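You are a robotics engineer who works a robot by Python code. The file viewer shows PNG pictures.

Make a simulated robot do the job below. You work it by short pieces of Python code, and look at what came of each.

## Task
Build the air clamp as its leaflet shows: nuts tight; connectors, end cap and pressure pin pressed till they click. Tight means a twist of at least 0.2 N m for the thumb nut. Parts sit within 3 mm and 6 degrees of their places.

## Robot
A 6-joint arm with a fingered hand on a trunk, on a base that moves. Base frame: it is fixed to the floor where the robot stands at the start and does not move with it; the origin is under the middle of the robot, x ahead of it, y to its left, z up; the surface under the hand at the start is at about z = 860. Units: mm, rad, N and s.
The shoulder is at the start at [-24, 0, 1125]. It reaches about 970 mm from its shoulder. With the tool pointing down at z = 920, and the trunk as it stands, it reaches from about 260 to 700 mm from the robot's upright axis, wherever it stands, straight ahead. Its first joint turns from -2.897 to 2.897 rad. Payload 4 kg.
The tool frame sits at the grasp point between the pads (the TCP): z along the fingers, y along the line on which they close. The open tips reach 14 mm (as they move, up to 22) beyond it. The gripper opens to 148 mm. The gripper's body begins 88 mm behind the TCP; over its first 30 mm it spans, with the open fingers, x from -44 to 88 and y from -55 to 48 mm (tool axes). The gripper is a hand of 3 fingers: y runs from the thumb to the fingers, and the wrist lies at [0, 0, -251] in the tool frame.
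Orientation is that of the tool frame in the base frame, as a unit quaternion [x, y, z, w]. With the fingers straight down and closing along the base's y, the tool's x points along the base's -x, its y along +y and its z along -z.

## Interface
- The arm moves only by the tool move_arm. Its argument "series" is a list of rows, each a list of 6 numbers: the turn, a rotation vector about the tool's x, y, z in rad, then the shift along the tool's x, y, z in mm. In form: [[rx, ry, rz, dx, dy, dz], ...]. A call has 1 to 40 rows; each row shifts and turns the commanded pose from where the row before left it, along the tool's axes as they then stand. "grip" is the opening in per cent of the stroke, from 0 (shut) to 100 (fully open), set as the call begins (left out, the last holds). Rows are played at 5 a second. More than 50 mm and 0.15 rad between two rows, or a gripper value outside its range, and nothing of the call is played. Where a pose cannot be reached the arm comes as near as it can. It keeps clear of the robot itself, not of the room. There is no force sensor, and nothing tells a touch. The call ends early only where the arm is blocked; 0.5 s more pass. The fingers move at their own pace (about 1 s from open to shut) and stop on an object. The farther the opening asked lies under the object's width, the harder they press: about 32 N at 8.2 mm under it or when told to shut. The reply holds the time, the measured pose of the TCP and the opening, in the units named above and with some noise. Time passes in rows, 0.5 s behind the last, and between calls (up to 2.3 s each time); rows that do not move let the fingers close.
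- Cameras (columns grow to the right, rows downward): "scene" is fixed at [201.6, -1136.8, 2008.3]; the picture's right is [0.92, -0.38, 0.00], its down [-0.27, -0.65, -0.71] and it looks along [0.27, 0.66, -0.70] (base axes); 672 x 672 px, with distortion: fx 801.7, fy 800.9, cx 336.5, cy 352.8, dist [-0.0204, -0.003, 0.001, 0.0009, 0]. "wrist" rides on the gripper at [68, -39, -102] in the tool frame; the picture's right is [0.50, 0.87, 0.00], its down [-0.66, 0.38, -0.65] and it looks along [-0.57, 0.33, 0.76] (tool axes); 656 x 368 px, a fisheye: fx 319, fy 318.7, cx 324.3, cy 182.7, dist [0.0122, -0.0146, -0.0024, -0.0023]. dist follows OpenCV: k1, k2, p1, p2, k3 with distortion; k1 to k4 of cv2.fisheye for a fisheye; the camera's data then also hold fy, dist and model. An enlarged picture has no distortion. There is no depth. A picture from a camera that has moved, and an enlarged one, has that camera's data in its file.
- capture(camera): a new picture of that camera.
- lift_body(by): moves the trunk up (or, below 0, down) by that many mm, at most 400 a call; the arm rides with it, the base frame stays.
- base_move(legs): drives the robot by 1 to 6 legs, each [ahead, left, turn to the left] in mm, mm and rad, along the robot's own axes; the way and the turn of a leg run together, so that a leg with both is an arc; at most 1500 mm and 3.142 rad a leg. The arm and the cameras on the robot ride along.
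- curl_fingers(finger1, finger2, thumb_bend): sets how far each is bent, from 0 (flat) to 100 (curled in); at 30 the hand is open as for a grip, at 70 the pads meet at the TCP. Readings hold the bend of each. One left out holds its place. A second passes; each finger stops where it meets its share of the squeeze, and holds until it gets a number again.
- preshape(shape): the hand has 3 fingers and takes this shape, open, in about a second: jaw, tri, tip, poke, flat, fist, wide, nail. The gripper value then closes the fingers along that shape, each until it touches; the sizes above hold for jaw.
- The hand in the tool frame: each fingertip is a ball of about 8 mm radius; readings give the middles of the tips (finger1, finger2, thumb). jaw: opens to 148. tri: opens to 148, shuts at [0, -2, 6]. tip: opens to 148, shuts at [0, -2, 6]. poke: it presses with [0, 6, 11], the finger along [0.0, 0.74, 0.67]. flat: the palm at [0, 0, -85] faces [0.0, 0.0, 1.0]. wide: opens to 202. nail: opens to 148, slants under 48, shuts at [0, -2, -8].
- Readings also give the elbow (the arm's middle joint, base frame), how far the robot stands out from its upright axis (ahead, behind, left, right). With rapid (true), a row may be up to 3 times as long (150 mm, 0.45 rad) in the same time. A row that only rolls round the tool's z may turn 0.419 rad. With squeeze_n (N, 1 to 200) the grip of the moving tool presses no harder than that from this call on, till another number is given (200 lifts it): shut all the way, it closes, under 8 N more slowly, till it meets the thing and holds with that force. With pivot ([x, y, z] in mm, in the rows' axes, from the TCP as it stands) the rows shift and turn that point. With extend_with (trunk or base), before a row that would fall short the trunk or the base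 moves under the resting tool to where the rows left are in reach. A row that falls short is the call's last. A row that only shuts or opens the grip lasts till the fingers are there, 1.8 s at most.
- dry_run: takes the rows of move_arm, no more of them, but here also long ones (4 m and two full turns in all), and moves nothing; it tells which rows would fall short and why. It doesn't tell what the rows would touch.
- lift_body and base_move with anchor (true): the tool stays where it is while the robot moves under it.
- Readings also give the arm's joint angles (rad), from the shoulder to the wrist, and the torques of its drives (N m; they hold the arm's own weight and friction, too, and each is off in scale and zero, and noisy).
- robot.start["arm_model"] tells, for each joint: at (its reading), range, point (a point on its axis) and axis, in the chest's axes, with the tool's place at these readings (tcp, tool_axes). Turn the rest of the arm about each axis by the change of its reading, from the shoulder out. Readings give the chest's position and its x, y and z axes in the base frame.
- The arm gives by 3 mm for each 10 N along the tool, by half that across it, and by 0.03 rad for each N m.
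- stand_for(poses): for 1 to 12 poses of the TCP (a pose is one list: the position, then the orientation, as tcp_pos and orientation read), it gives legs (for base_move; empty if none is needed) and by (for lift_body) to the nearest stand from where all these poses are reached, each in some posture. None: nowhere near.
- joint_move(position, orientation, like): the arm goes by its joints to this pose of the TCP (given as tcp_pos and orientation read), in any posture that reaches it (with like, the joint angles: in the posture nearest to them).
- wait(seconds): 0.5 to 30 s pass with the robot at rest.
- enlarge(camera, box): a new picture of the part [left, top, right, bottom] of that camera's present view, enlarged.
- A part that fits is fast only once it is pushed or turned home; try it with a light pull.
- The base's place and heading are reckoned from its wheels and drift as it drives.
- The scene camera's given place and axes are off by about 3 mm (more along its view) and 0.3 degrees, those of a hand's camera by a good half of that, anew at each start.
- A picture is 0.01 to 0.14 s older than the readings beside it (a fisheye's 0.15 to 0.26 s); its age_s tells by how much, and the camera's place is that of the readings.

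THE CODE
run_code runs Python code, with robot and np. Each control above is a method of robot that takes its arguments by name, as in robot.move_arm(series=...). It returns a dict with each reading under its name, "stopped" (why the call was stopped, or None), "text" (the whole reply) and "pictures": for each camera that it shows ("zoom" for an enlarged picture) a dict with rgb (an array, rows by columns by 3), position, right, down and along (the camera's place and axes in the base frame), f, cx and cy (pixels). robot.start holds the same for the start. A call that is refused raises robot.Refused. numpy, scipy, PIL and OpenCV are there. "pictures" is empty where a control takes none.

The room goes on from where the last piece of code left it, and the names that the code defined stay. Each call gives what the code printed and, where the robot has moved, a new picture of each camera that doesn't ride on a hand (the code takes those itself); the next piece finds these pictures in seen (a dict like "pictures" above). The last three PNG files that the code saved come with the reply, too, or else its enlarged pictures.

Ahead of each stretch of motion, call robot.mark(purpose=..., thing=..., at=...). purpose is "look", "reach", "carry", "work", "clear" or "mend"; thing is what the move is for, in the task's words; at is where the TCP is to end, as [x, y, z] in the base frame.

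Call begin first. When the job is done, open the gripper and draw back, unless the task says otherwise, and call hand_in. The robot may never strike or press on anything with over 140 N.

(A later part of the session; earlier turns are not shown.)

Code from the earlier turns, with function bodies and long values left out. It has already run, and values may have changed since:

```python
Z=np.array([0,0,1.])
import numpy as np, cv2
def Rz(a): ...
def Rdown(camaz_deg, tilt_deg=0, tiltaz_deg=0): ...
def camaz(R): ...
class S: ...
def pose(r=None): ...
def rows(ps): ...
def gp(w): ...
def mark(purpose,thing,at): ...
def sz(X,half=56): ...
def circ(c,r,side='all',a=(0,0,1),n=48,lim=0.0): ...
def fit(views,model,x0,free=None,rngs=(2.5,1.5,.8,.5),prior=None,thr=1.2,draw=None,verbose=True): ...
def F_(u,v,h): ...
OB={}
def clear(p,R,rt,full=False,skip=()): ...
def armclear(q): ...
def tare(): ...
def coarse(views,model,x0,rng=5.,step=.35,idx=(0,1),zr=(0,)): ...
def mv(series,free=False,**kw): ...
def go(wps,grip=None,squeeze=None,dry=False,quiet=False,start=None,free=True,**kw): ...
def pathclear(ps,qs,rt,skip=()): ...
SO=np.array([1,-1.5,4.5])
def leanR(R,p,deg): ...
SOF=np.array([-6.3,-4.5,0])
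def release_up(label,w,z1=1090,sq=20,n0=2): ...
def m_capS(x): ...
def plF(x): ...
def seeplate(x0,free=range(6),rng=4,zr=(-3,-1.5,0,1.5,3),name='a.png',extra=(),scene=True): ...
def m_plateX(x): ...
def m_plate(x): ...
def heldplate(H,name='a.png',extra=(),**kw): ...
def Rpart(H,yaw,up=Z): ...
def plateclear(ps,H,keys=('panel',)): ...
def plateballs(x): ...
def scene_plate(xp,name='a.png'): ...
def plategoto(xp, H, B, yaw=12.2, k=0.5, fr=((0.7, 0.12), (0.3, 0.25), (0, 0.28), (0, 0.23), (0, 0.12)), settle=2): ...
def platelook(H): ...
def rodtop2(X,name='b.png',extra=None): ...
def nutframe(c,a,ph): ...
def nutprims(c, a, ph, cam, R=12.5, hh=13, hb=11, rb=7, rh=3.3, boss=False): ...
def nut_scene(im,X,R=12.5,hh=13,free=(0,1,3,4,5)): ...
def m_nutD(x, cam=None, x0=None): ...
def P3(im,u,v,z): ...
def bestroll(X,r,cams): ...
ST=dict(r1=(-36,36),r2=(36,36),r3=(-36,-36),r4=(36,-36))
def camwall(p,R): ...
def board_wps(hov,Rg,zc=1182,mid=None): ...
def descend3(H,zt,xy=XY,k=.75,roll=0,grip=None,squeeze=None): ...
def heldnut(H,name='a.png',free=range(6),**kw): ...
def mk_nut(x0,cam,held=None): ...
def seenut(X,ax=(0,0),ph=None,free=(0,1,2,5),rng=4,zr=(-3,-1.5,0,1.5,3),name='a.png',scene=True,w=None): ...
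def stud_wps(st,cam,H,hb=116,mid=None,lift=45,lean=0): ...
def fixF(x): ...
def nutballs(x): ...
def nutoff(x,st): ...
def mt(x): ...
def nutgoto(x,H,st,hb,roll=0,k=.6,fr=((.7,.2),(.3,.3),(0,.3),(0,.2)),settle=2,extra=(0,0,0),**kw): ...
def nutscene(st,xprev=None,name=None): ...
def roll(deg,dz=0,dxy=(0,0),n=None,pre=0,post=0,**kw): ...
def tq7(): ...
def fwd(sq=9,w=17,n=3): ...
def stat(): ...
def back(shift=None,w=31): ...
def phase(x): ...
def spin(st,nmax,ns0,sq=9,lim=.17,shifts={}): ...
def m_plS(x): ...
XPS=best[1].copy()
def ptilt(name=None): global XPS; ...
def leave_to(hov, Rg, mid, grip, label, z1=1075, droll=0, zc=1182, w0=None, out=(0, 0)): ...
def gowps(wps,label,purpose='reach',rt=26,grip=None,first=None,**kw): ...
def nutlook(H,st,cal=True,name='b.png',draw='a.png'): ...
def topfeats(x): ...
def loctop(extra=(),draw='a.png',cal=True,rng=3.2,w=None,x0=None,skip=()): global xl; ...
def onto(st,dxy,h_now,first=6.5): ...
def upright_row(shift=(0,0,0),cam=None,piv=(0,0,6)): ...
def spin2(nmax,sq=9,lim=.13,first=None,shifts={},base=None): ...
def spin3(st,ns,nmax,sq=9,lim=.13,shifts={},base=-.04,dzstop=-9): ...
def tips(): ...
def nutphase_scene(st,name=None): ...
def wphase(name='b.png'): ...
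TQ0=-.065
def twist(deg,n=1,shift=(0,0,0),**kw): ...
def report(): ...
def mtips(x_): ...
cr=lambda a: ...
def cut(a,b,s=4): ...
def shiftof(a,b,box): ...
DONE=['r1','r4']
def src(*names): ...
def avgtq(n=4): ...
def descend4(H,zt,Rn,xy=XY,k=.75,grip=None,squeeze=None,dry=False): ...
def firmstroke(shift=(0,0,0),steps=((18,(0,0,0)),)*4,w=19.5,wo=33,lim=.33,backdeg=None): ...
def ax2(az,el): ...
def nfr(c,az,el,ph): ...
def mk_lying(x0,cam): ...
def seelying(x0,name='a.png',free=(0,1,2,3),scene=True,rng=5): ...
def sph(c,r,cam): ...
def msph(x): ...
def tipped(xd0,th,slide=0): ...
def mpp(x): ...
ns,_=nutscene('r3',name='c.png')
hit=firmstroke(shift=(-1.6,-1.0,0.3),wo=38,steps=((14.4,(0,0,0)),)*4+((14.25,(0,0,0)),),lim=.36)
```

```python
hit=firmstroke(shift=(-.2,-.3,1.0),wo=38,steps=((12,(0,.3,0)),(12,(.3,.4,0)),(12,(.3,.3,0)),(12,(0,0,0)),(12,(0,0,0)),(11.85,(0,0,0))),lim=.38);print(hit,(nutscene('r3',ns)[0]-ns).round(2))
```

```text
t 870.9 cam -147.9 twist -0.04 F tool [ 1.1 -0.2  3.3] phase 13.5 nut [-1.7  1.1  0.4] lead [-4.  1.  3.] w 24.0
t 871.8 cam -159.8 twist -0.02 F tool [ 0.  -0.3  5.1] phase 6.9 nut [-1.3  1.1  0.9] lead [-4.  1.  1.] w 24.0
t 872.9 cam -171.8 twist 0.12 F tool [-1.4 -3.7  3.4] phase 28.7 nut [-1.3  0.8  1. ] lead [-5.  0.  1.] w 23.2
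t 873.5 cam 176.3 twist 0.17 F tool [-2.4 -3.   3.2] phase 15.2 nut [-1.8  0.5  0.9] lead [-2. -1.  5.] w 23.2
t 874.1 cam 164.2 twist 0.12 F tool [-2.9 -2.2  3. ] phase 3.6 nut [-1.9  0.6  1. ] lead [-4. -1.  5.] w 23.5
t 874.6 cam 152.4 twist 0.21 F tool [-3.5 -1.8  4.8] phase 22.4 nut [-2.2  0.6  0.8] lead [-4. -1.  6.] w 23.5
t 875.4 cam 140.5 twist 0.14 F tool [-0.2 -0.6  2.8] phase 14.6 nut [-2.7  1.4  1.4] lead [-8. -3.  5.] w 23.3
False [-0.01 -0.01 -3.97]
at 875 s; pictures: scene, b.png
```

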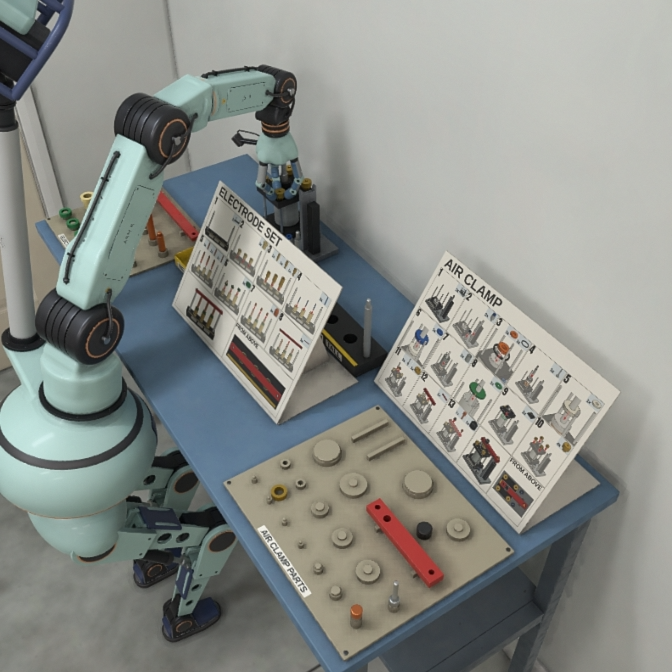

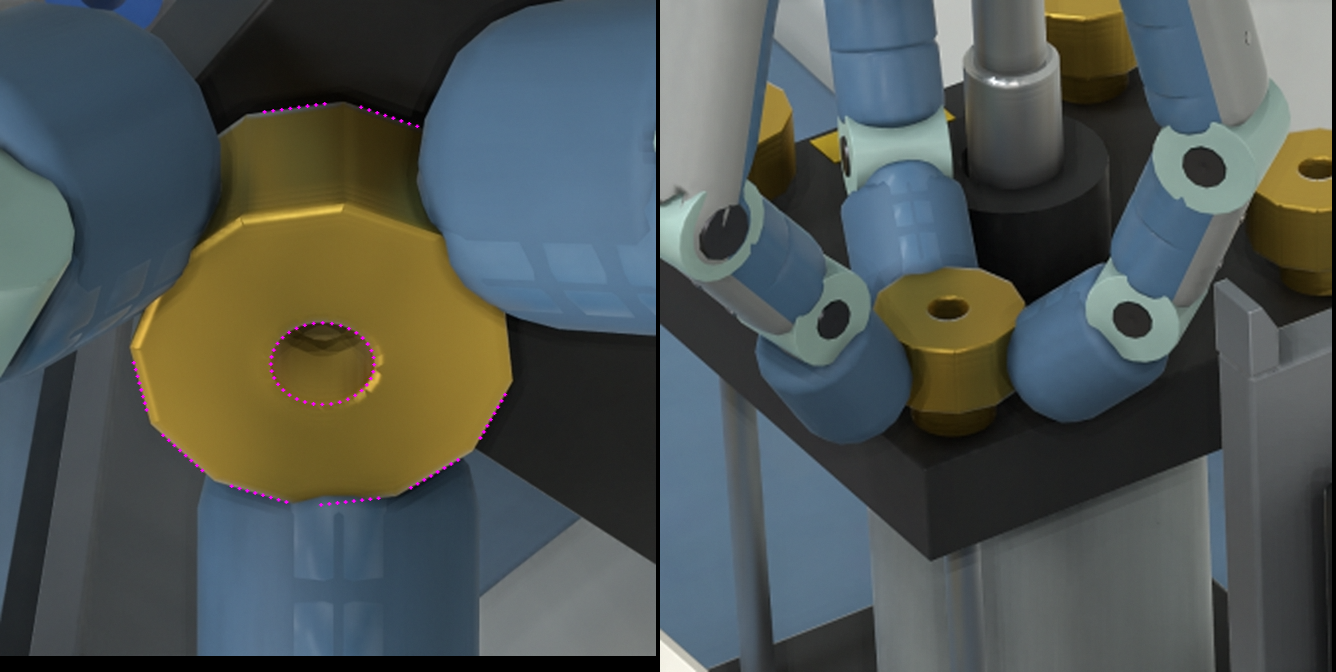

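```python
sh=-(Rdown(190)@np.array([.6,.8,0]))+[0,0,-.6]
hit=firmstroke(shift=sh,wo=38,w=19,steps=((10,(.4,.5,0)),(9,(.6,.6,0)),(9,(.5,.5,0)),(9,(0,.3,0)),(9,(0,0,0)),(9,(0,0,0)),(8,(0,0,0)),(8.85,(0,0,0))),lim=.38);print(hit,(nutscene('r3',ns)[0]-ns).round(2))
```

```text
t 878.3 cam -148.1 twist 0.01 F tool [ 0.5 -0.4  1.4] phase 15.7 nut [-2.   0.8  0.9] lead [-1. -3.  4.] w 23.6
t 879.2 cam -157.6 twist 0.11 F tool [-2.4 -0.8 -0.1] phase 15.8 nut [-1.5  1.   0.9] lead [-12.  -3.   1.] w 23.0
t 880.1 cam -166.6 twist 0.11 F tool [ 1.5 -1.8 -0.1] phase 15.6 nut [-3.3  0.3  0.7] lead [-12. -12.   5.] w 22.8
t 880.9 cam -175.7 twist 0.24 F tool [ 1.5 -2.8  0.5] phase 14.3 nut [-3.8  0.3  0.9] lead [-15. -16.   7.] w 22.6
t 881.7 cam 175.2 twist 0.20 F tool [-1.5  2.9 -1.2] phase 10.4 nut [-3.3 -1.6  0.9] lead [ 27. -18.   6.] w 22.7
t 882.6 cam 166.1 twist 0.12 F tool [-6.4  3.5 -1.3] phase 10.8 nut [-1.5 -1.1  1.6] lead [17.  4.  3.] w 23.6
t 883.5 cam 157.0 twist 0.12 F tool [-4.2  5.3 -0.8] phase 10.8 nut [-2.2 -1.   1.3] lead [ 9. -6.  5.] w 24.4
t 884.4 cam 149.0 twist 0.09 F tool [-6.2  3.7 -2.8] phase 10.9 nut [-1.7 -0.5  1.2] lead [-2.  7.  3.] w 23.7
t 885.2 cam 140.2 twist 0.07 F tool [-5.6  4.3 -0.7] phase 10.8 nut [-1.1  0.4  1.3] lead [-10.   3.   1.] w 24.5
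False [-0.01 -0.01 -3.92]
at 885 s; pictures: scene, b.png
```

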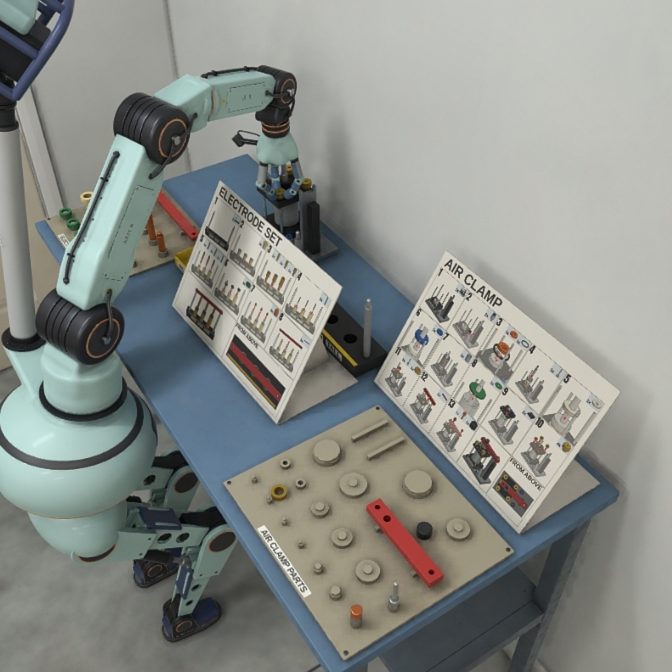

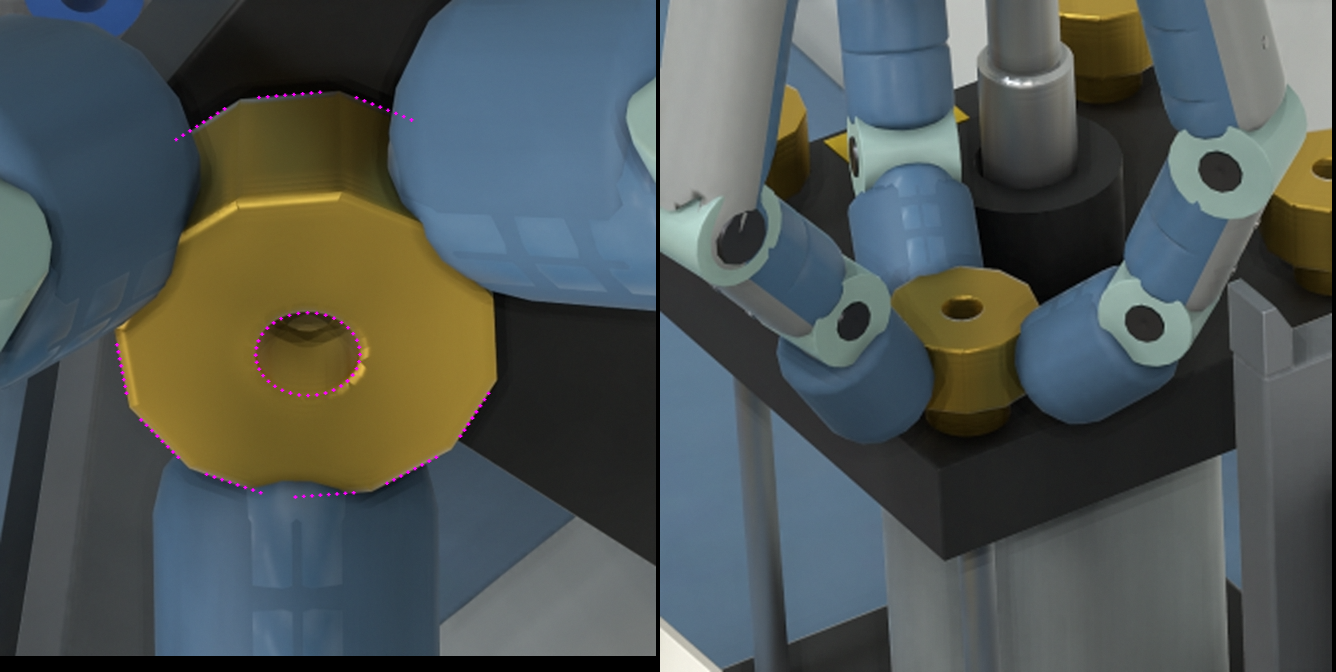

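```python
def regrip(cam,shift=(0,0,0),wo=40,n=3):
    p_,R_=S.cmd;d=(cam-camaz(R_)+180)%360-180
    r=mv([[0,0,0]+list(R_.T@np.array(shift,float))]+[[0,0,-np.radians(d)/n,0,0,0]]*n+[[0]*6],grip=gp(wo));assert r['stopped'] is None;report()
# undo the side shifts of the last stroke
sh=-(Rdown(198)@np.array([1.5,1.9,0]))+[0,0,-.5]
regrip(208,sh)
```

```text
t 886.6 cam -151.9 twist 0.01 F tool [ 0.4  0.7 -0.9] phase 11.2 nut [-1.9  1.   1.4] lead [-1. -1.  1.] w 41.0
at 887 s; pictures: scene, b.png
```

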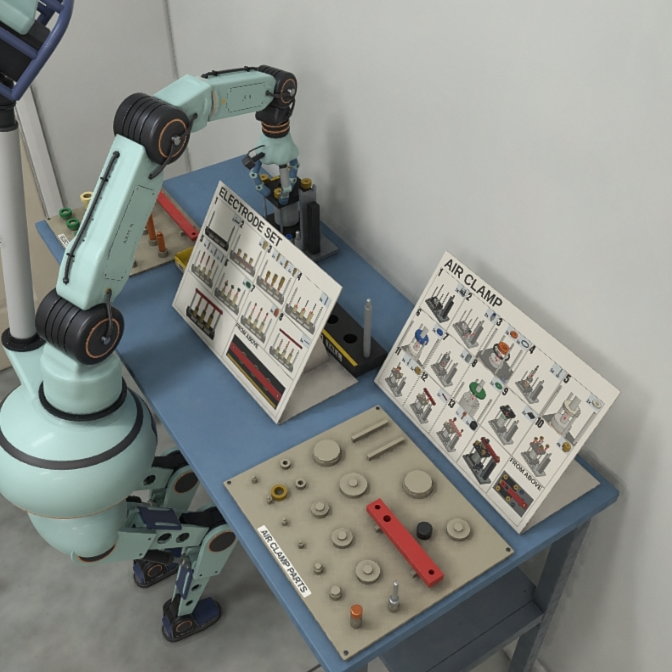

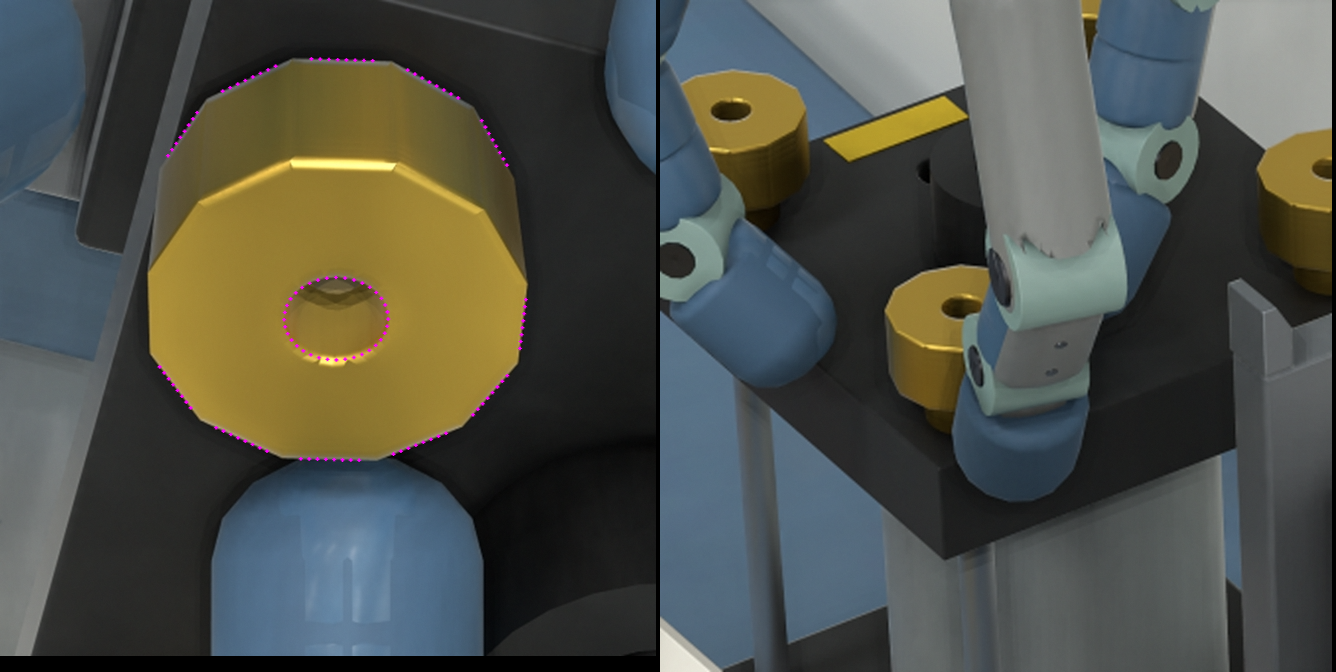

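```python
def hardtwist(first=(0,0,0),w=18.5,steps=((8,(1,.5,0)),(5,(2,.5,0)),(4,(0,1,0)),(4,(0,.8,0)),(4,(0,.6,0)),(4,(0,.5,0)),(4,(0,.5,0))),lim=.38):
    r=mv([[0,0,0]+list(first)]+[[0]*6]*2,grip=gp(w),squeeze_n=200);report();pk=0
    for d,sh in steps:
        twist(d,shift=sh);t_=S.r['joint torques'][6]-TQ0;pk=max(pk,t_)
        if t_>lim: break
    return pk
print(hardtwist(first=(-.3,0,1.3)))
```

```text
t 887.7 cam -151.9 twist 0.01 F tool [ 0.2 -0.4  0. ] phase 11.1 nut [-1.9  1.3  0.4] lead [-3.  1.  4.] w 22.4
t 888.6 cam -159.9 twist 0.07 F tool [-3.6 -0.7  1. ] phase 11.1 nut [-1.5  1.  -0.5] lead [-7. -4.  2.] w 22.9
t 889.5 cam -165.2 twist 0.09 F tool [-3.7 -0.3  0.3] phase 10.8 nut [-2.9  0.9 -0.5] lead [-10.  -7.   7.] w 22.9
t 890.2 cam -168.9 twist 0.14 F tool [-1.3 -2.1  1.9] phase 10.3 nut [-3.7  0.6 -0.5] lead [-13.  -9.  10.] w 22.8
t 890.7 cam -172.8 twist 0.17 F tool [-1.9 -2.5  1.7] phase 8.7 nut [-3.8  0.  -0.4] lead [ -8. -11.  10.] w 22.6
t 891.3 cam -176.5 twist 0.20 F tool [-1.6 -3.2 -0.6] phase 10.0 nut [-4.5 -0.7 -0.4] lead [-10. -14.  10.] w 22.5
t 892.0 cam 179.7 twist 0.29 F tool [-2.4  0.4 -0.6] phase 10.3 nut [-4.4 -1.8 -0.1] lead [  7. -15.  10.] w 22.8
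t 892.9 cam 175.6 twist 0.29 F tool [-5.   1.7 -1.3] phase 10.5 nut [-3.9 -2.1 -0.2] lead [  4. -19.   9.] w 22.3
0.28500000000000003
at 893 s; pictures: scene, b.png
```

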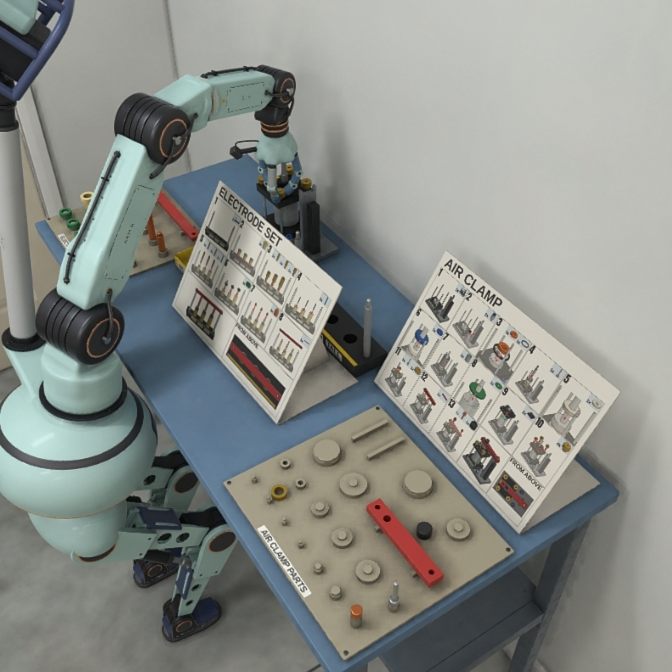

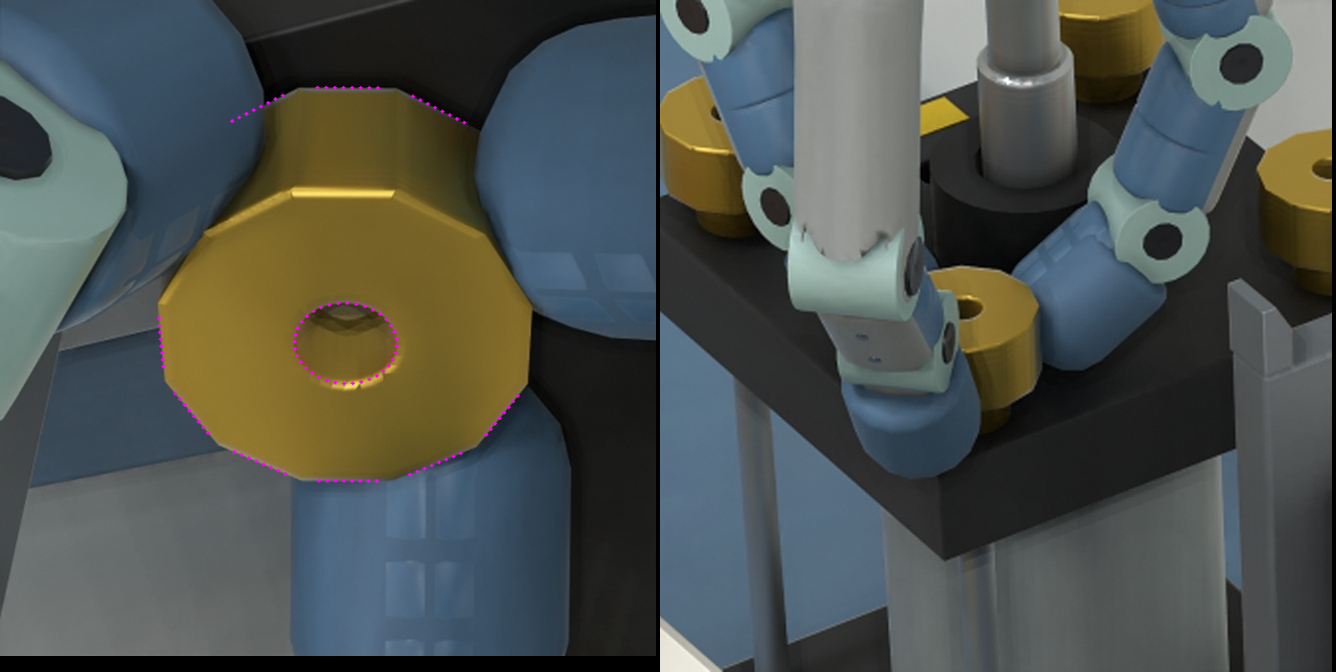

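```python
for d,sh in ((3,(1,.8,0)),(3,(1,.8,0)),(3,(.5,.5,0))):
    twist(d,shift=sh)
    if S.r['joint torques'][6]-TQ0>.38: break
print(tips())
```

```text
t 893.7 cam 172.5 twist 0.30 F tool [-5.7  1.2 -1.6] phase 10.6 nut [-4.2 -2.3 -0.1] lead [  1. -20.  10.] w 22.8
t 894.3 cam 169.2 twist 0.12 F tool [-3.3  0.9  0.7] phase 9.9 nut [-6.1 -3.  -0.4] lead [ -0. -26.  17.] w 22.9
t 894.9 cam 166.3 twist 0.15 F tool [-4.5  0.7 -1.2] phase 8.9 nut [-6.2 -2.9 -0.3] lead [ -4. -27.  17.] w 22.9
[[ 10.9   4.    3.2]
 [-14.2  10.3   5. ]
 [ -0.1 -20.1   6.1]]
at 895 s; pictures: scene, b.png
```

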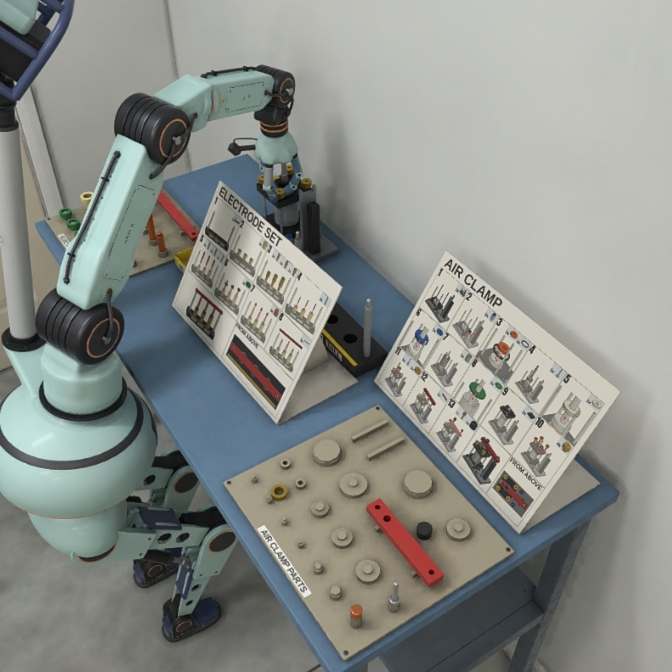

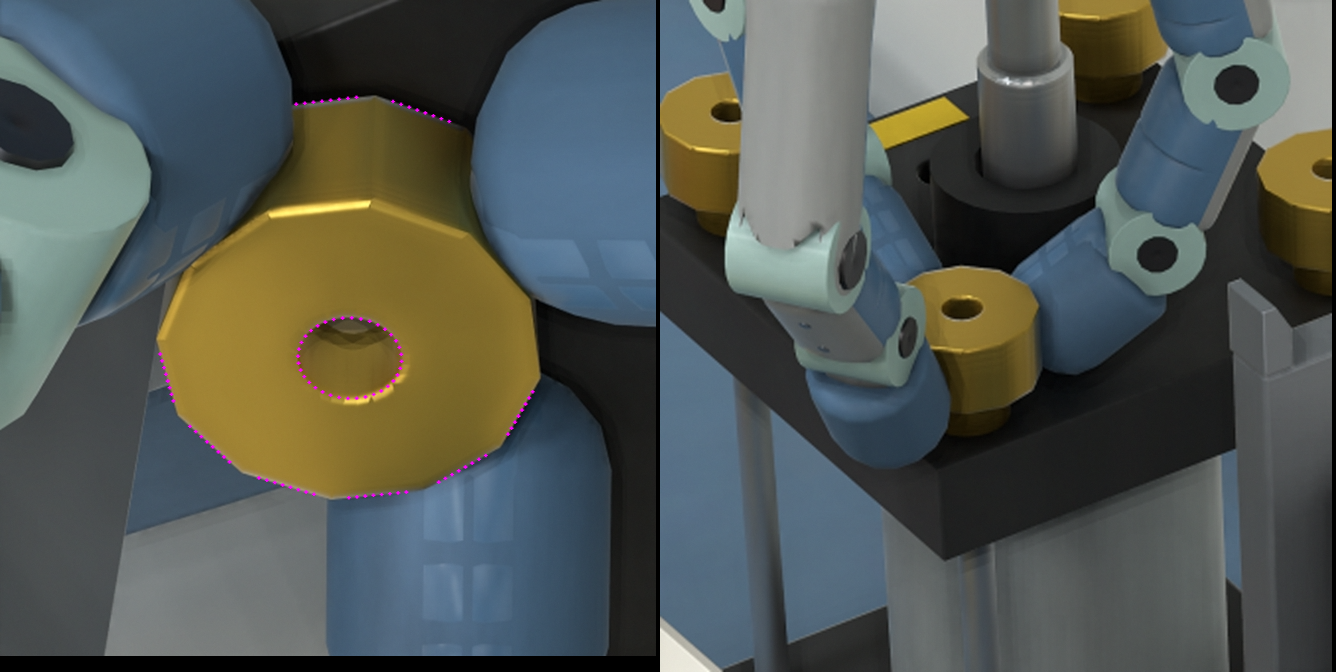

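```python
OB['n3']=OB['n1']+[0,-72,0,0]
if 'r3' not in DONE: DONE.append('r3')
print(list(OB))
for cam in (171,180,195,207,225,233,243):
    print(cam,round(clear(F_(-36,36,114.5),Rdown(cam),28,skip=('n1','r1')),1),end=' | ')
print()
def hopwps(st,cam,via,hh=139,lean=0,out=0):
    p_,R_=S.cmd;u_,v_=ST[st];pt=F_(u_,v_,hh);Rt=Rdown(cam);ca0=camaz(R_);d=(cam-ca0+180)%360-180
    o=[(p_+Z*27,R_)]
    for (u,v,h,t,ln) in via:
        q=F_(u,v,h);o.append((q,leanR(Rdown(ca0+d*t),q,ln)))
    return o+[(pt,Rt)]
wps=hopwps('r1',233,[(-58,-30,150,.12,0),(-76,0,154,.5,0),(-58,32,152,.9,0)])
ps,qs=go(wps,dry=True,step=22,acc=8,blend=8);pathclear(ps[3:],qs[3:],28);print(min(armclear(q) for q in qs),len(ps))
for p,R in ps: print(np.round(p-F_(0,0,0),0),round(camaz(R)%360),clear(p,R,28,full=True)[:1] if False else round(clear(p,R,28),1))
```

```text
['r1', 'r2', 'r3', 'r4', 'post', 'anvil', 'block', 'elpost', 'connF', 'connN', 'rod', 'boss', 'n1', 'n4', 'n2', 'n3']
171 1.9 | 180 5.8 | 195 13.3 | 207 19.0 | 225 10.3 | 233 6.4 | 243 1.8 | 
ik err 0.0 margins [2.34, 1.58, 1.06, 2.77, 0.6, 1.73] end [-0.51, 0.48, 0.0, 1.09, -0.09, 1.41, -1.28] rows 13
every row is in reach
min clear (13.1, 'rod', 'th') at row 10 of 10 | leaflet 75.5 at 4
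75.5 14
[-31. -35. 113.] 166 2.3
[-31. -35. 121.] 166 3.0
[-32. -35. 137.] 166 12.1
[-45. -40. 147.] 172 18.0
[-55. -37. 151.] 179 21.4
[-61. -30. 152.] 186 20.9
[-68. -23. 153.] 193 19.9
[-73. -16. 154.] 199 23.7
[-72.  -7. 153.] 206 24.9
[-69.   2. 153.] 213 23.6
[-66.  11. 152.] 220 23.4
[-61.  20. 150.] 227 21.3
[-49.  25. 143.] 231 17.1
[-43.  28. 139.] 233 13.1
at 895 s; pictures: scene
```

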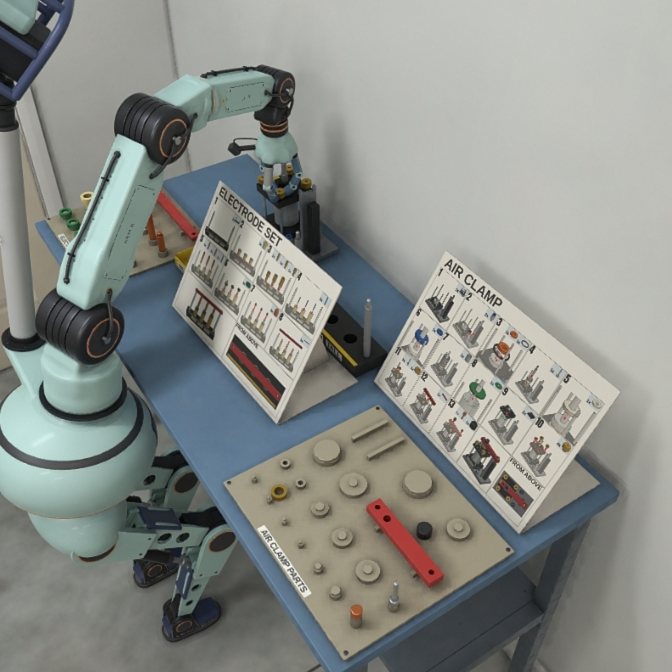

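```python
mark('clear','thumb nut',S.cmd[0]+Z*27)
r=mv([[0,0,0,-2,-1.5,-.5],[0,0,0,-2,-1.5,-1]],grip=gp(41),squeeze_n=20)
wps=hopwps('r1',233,[(-58,-30,150,.12,0),(-72,0,153,.5,0),(-56,32,151,.9,0)])
gowps(wps,'thumb nut',rt=28,step=22,acc=8,blend=8)
H,pv,x=seenut(F_(-36,36,114.5));print((pose()[0]-S.cmd[0]).round(1))
```

```text
ik err 0.0 margins [2.34, 1.58, 1.05, 2.77, 0.6, 1.73] end [-0.51, 0.48, 0.0, 1.09, -0.09, 1.41, -1.28] rows 13
every row is in reach
min clear (3.2, 'n3', 'f2') at row 0 of 13 | leaflet 77.3 at 7
at [ 664.2  403.8 1034.4] err [0.5 1.5 1.9] rot err [-1.0, 4.0, 0.0] cmd err [0.1 0.2 0.1] w 41.1 t 898.8
fit [663.58, 405.36, 1007.67, 0.0, 0.0, 9.67] sd [0.01, 0.01, 0.03, 0.12] n 124 / 124 inl 124 med 0.014
in tool [-0.25  1.74 26.63] [0.003, -0.0, -1.0] t 899.3
[0.3 1.2 1.7]
at 899 s; pictures: scene, a.png
```

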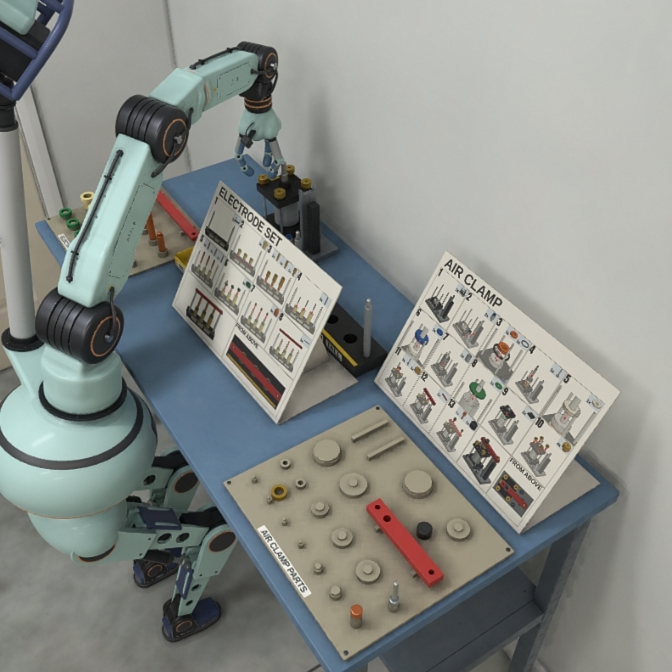

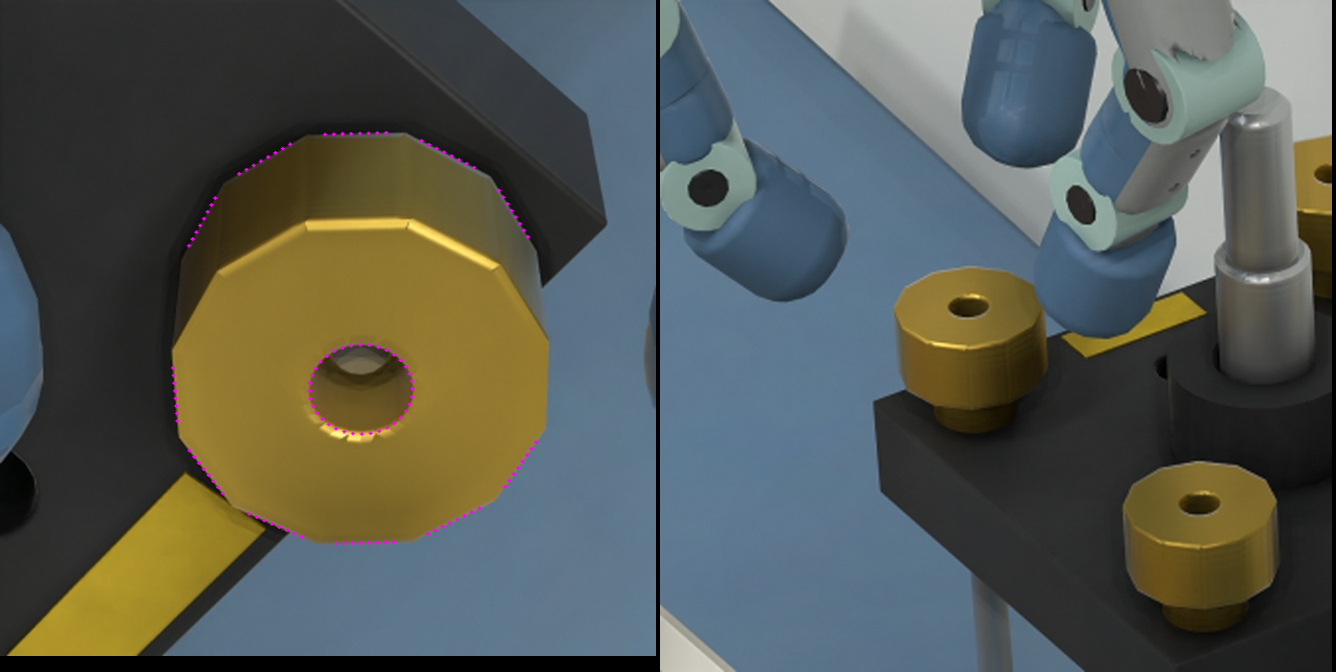

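```python
mark('reach','thumb nut',x[:3])
r=descend3(H,0.0,xy=(-1.2,.9),roll=2.5,k=.6,grip=gp(37));print(r['stopped']);tare()
H,pv,x=seenut(x[:3],ph=x[5]);print((pose()[0]-S.cmd[0]).round(1),S.r['joint torques'][6]-TQ0)
```

```text
None
fit [663.42, 405.46, 1008.4, 0.0, 0.0, 9.75] sd [0.01, 0.01, 0.02, 0.11] n 132 / 132 inl 130 med 0.011
in tool [-2.16 -0.63 -0.6 ] [0.002, -0.002, -1.0] t 900.8
[-1.6  1.5  0.8] -0.0050000000000000044
at 901 s; pictures: scene, a.png
```

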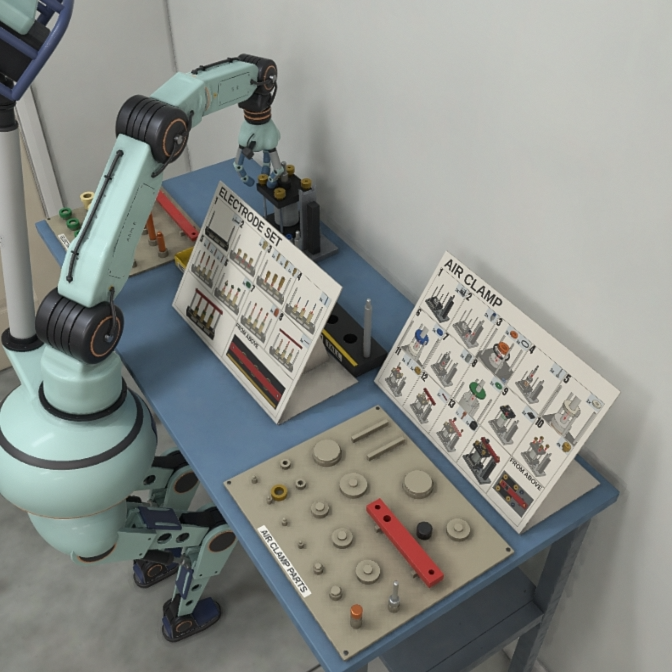

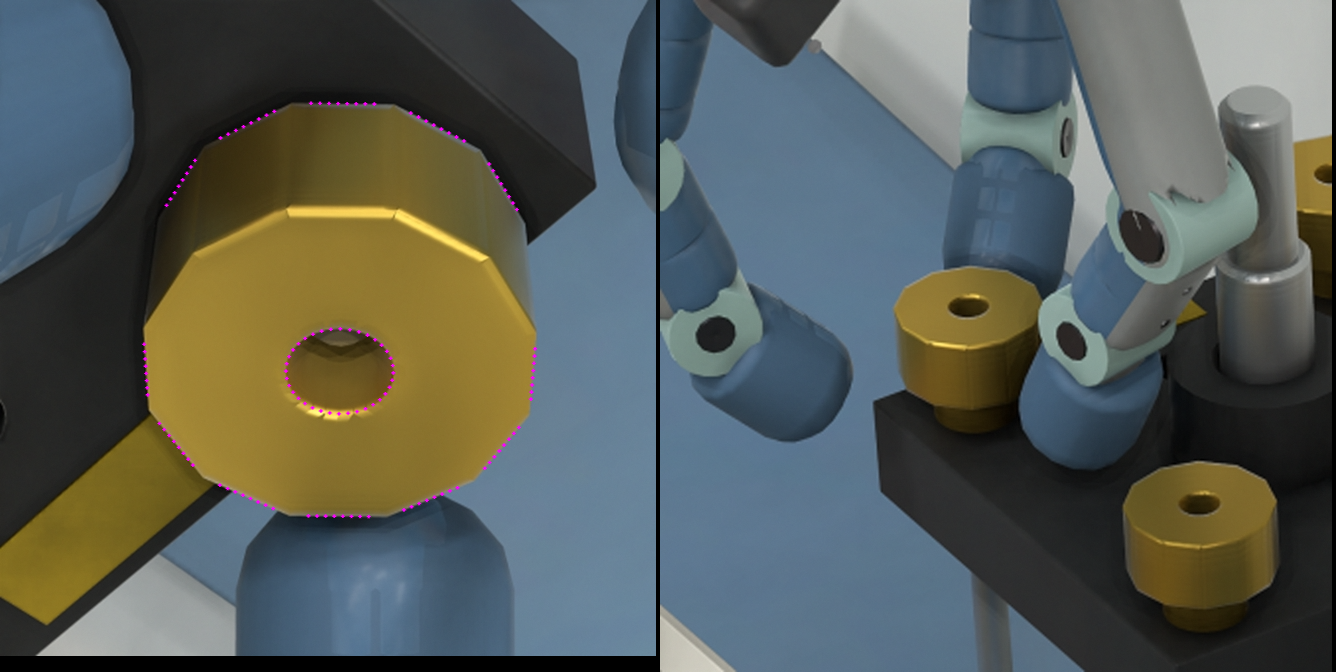

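```python
mark('work','thumb nut',S.cmd[0])
print(hardtwist(first=(-.8,-1.2,0),steps=((9,(.8,.4,0)),(7,(1.2,.6,0)),(5,(.3,.8,0)),(4,(0,.7,0)),(4,(0,.6,0)),(4,(0,.5,0))),lim=.33))
```

```text
t 901.9 cam -124.6 twist 0.01 F tool [-0.5 -0.6  1. ] phase 9.5 nut [-0.7  1.   0.1] lead [0. 0. 0.] w 22.9
t 902.8 cam -133.5 twist 0.07 F tool [-2.5 -1.   1.9] phase 9.2 nut [-0.1  0.9 -1. ] lead [-5. -5. -2.] w 23.1
t 903.4 cam -140.1 twist 0.21 F tool [-5.  -1.6  0.2] phase 6.5 nut [-0.3  0.9 -1.1] lead [-8. -9. -1.] w 23.0
t 904.3 cam -145.1 twist 0.18 F tool [-0.9 -2.5  2.6] phase 5.3 nut [-3.   0.3 -1.1] lead [ -4. -10.   9.] w 23.4
t 905.1 cam -149.2 twist 0.21 F tool [ 0.5 -4.   2.8] phase 5.3 nut [-3.5 -0.1 -0.9] lead [ -3. -13.  11.] w 23.5
t 906.0 cam -153.1 twist 0.18 F tool [-1.5  0.6  0.3] phase 2.1 nut [-2.9 -1.6 -0.7] lead [44. -7.  6.] w 23.4
t 906.9 cam -157.2 twist 0.10 F tool [-5.1  2.2 -1.1] phase 2.6 nut [-1.8 -2.6 -0.6] lead [35. -9.  2.] w 23.7
0.215
at 907 s; pictures: scene, b.png
```

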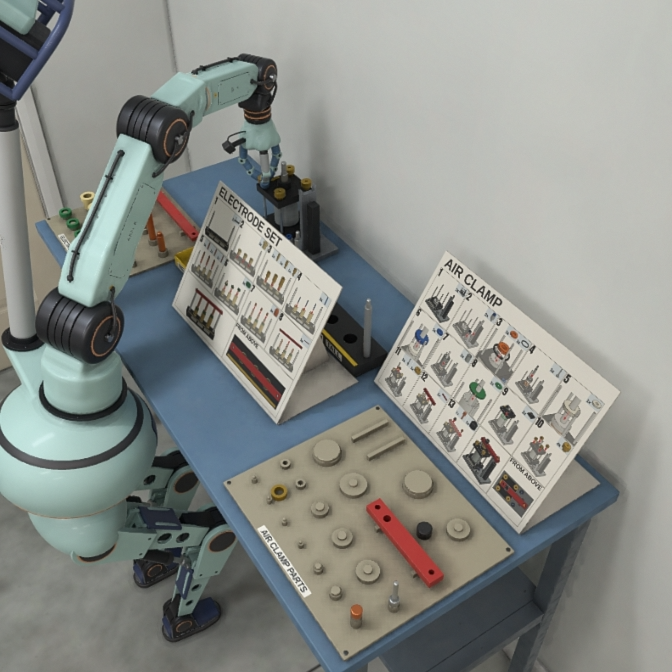

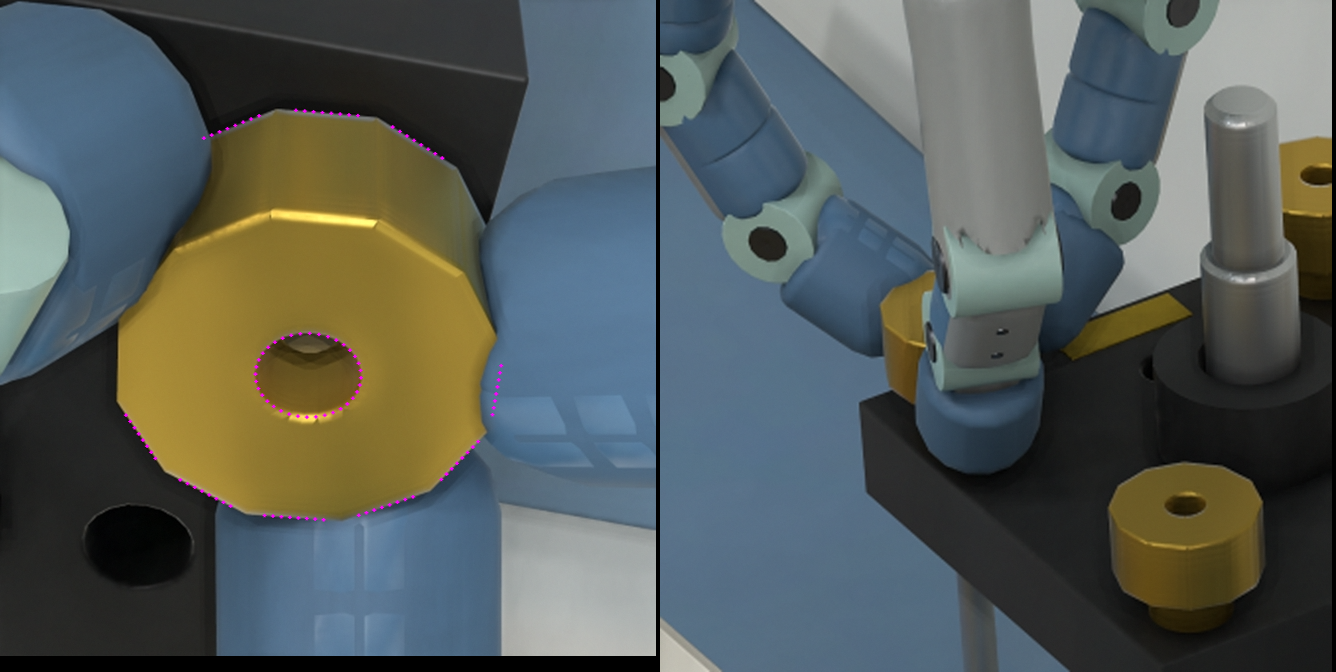

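```python
Xn=F_(-36,36,114.5)
for cam in (165,171,180,195,209,225,233,240):
    R=Rdown(cam);p=Xn-R@np.array([4.5,0,0])
    print(cam,[round(clear(p,R,rt,skip=('n1','r1')),1) for rt in (20,25,28)],end=' | ')
```

```text
165 [-2.0, -2.3, -4.4] | 171 [2.6, -0.4, -2.1] | 180 [5.6, 3.4, 2.4] | 195 [11.7, 11.0, 10.7] | 209 [14.3, 13.9, 13.9] | 225 [8.6, 6.8, 6.0] | 233 [6.2, 3.7, 2.3] | 240 [3.0, 1.4, -0.3] |
at 907 s; pictures: none, as the robot has not moved
```

```python
def offgrip(cam,hn,e=(3.2,.9),zt=-.2,wo=39,n=3,k=.5):
    p_,R_=S.cmd;Xn=p_+R_@np.array(hn,float)+k*(pose()[0]-p_)*[1,1,0];Rn=Rdown(cam);pn=Xn-Rn@np.array([*e,zt]);d=(cam-camaz(R_)+180)%360-180
    ps=[(p_,R_),(p_+(pn-p_)*.2,R_)]+[(p_+(pn-p_)*(.2+.8*(i+1)/n),Rdown(camaz(R_)+d*(i+1)/n)) for i in range(n)]
    r=mv(rows(ps)+[[0]*6],grip=gp(wo));assert r['stopped'] is None;report();print((pose()[0]-S.cmd[0]).round(1))
offgrip(233,(-1.8,-2.6,-.6),k=.7)
```

```text
t 908.1 cam -126.8 twist 0.03 F tool [-0.7  0.4 -0.7] phase 6.4 nut [ 1.7  0.8 -0. ] lead [ 5.  5. -6.] w 39.6
[-0.8  1.1 -0.5]
at 908 s; pictures: scene, b.png
```

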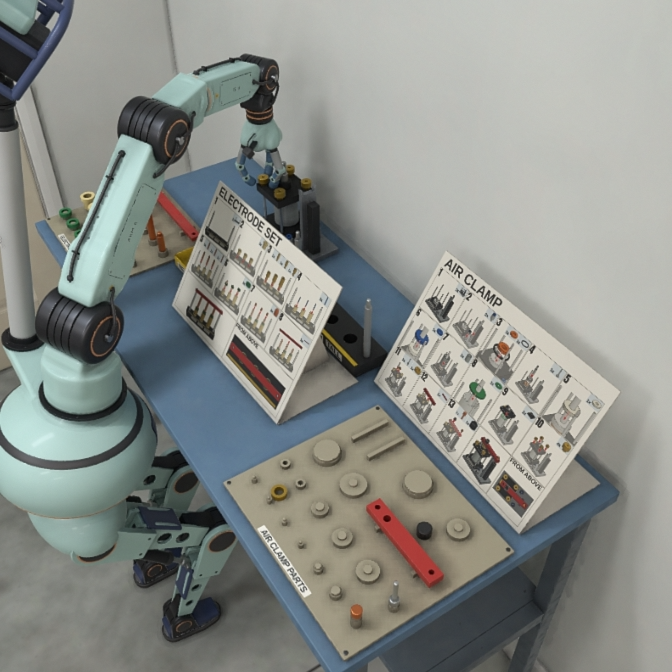

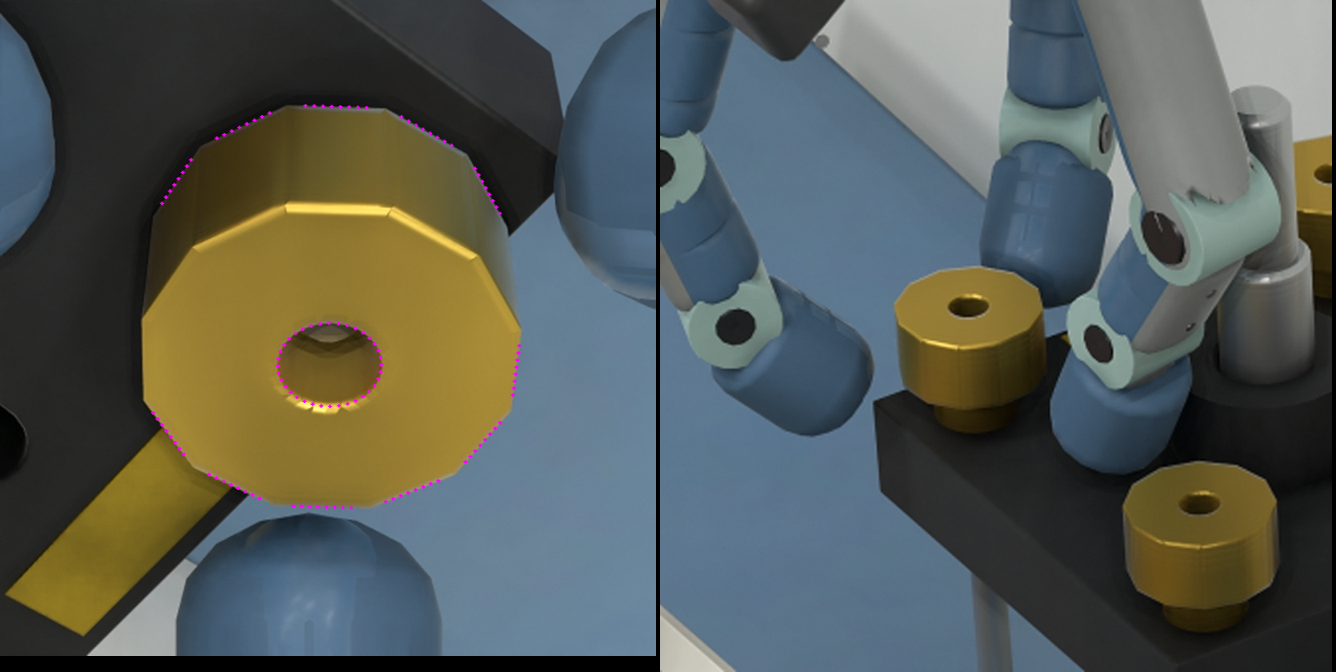

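```python
def pivtwist(deg,c,extra=(0,0,0)):
    c=np.array([*c,0.]);sh=c-Rz(np.radians(deg))@c+np.array(extra);twist(deg,shift=sh);return S.r['joint torques'][6]-TQ0
mark('work','thumb nut',S.cmd[0])
r=mv([[0,0,0,-1,0,.3]]+[[0]*6]*2,grip=gp(18.5),squeeze_n=200);report()
for d in (10,7,6,5,5):
    if pivtwist(d,(4,0))>.4: break
```

```text
t 909.2 cam -127.1 twist 0.01 F tool [1.4 0.  1.7] phase 3.3 nut [ 2.6  1.5 -1.2] lead [  5.  10. -12.] w 22.9
t 910.1 cam -136.6 twist 0.01 F tool [-0.1 -0.   2.7] phase 3.3 nut [ 3.2  1.1 -1. ] lead [  1.   1. -14.] w 22.2
t 910.8 cam -143.6 twist 0.12 F tool [ 0.6 -0.9  4.2] phase 2.2 nut [ 3.5  1.  -1.3] lead [ -5.   2. -15.] w 22.4
t 911.7 cam -149.5 twist 0.15 F tool [ 1.1 -2.5  4. ] phase 2.4 nut [ 3.4  1.6 -1. ] lead [ -4.  16. -15.] w 22.2
t 912.6 cam -154.9 twist 0.12 F tool [-4.5  1.   2.5] phase 2.4 nut [ 5.3  0.4 -1.1] lead [ 46.  12. -21.] w 21.6
t 913.5 cam -160.1 twist 0.06 F tool [-6.5  4.1  2.2] phase 2.7 nut [ 5.9 -0.6 -0.2] lead [ 37.   5. -24.] w 21.7
at 913 s; pictures: scene, b.png
```

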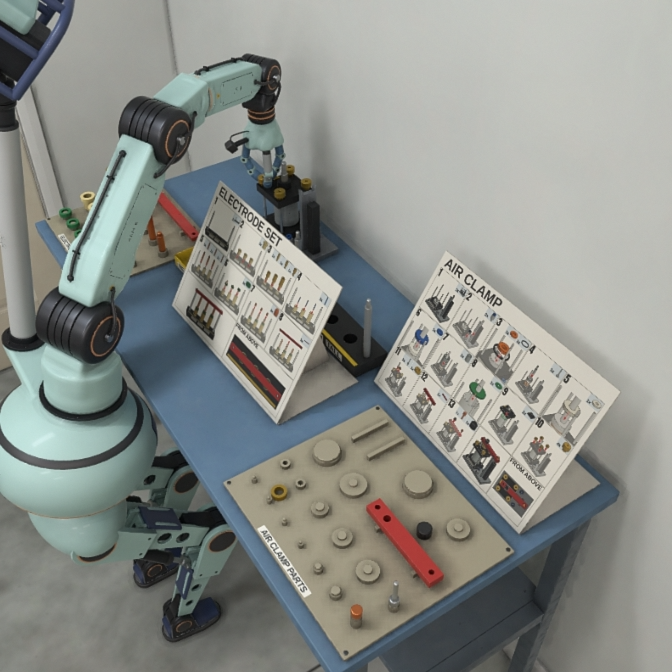

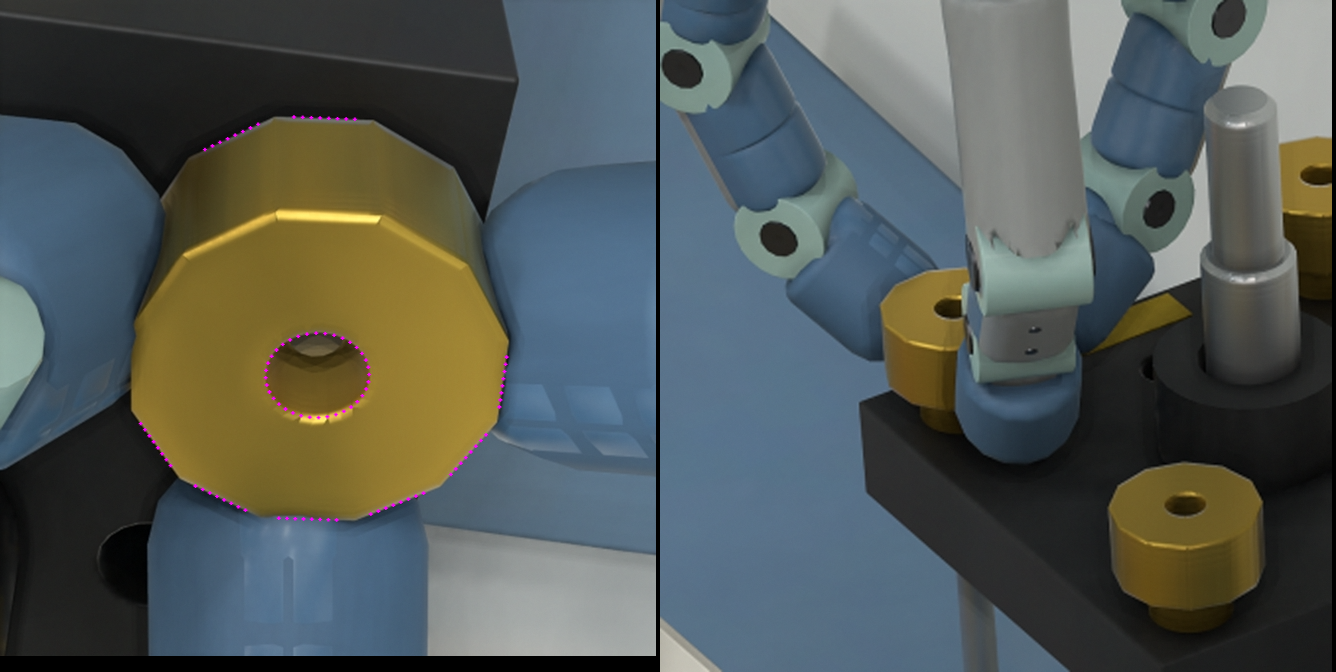

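```python
def scenepos(st):
    G,a=fixF(np.r_[707,375,893.4,12.2,0,0]);X=G(*ST[st],114.5)-SO+SOF;im=sz(X-Z*8,20)
    m=lambda x:[circ(x[:3]-Z*.5,3.33,'all',n=36)]
    x0=coarse([im],m,X,rng=3,step=.3);return fit([im],m,x0,free=(0,1),rngs=(1,.6,.4),verbose=False)
print(scenepos('r1').round(2))
offgrip(234,(5.9,-.6,-.2),e=(-1.2,.9),zt=0,wo=40,k=.6)
print(scenepos('r1').round(2))
```

```text
[ 655.96  399.45 1003.4 ]
t 915.6 cam -125.8 twist 0.01 F tool [ 0.1  0.4 -0.5] phase 3.1 nut [-1.3  0.2  0.5] lead [ 3. -0. -1.] w 40.3
[-0.6  0.4  1.1]
[ 656.    399.89 1003.4 ]
at 916 s; pictures: scene, b.png
```

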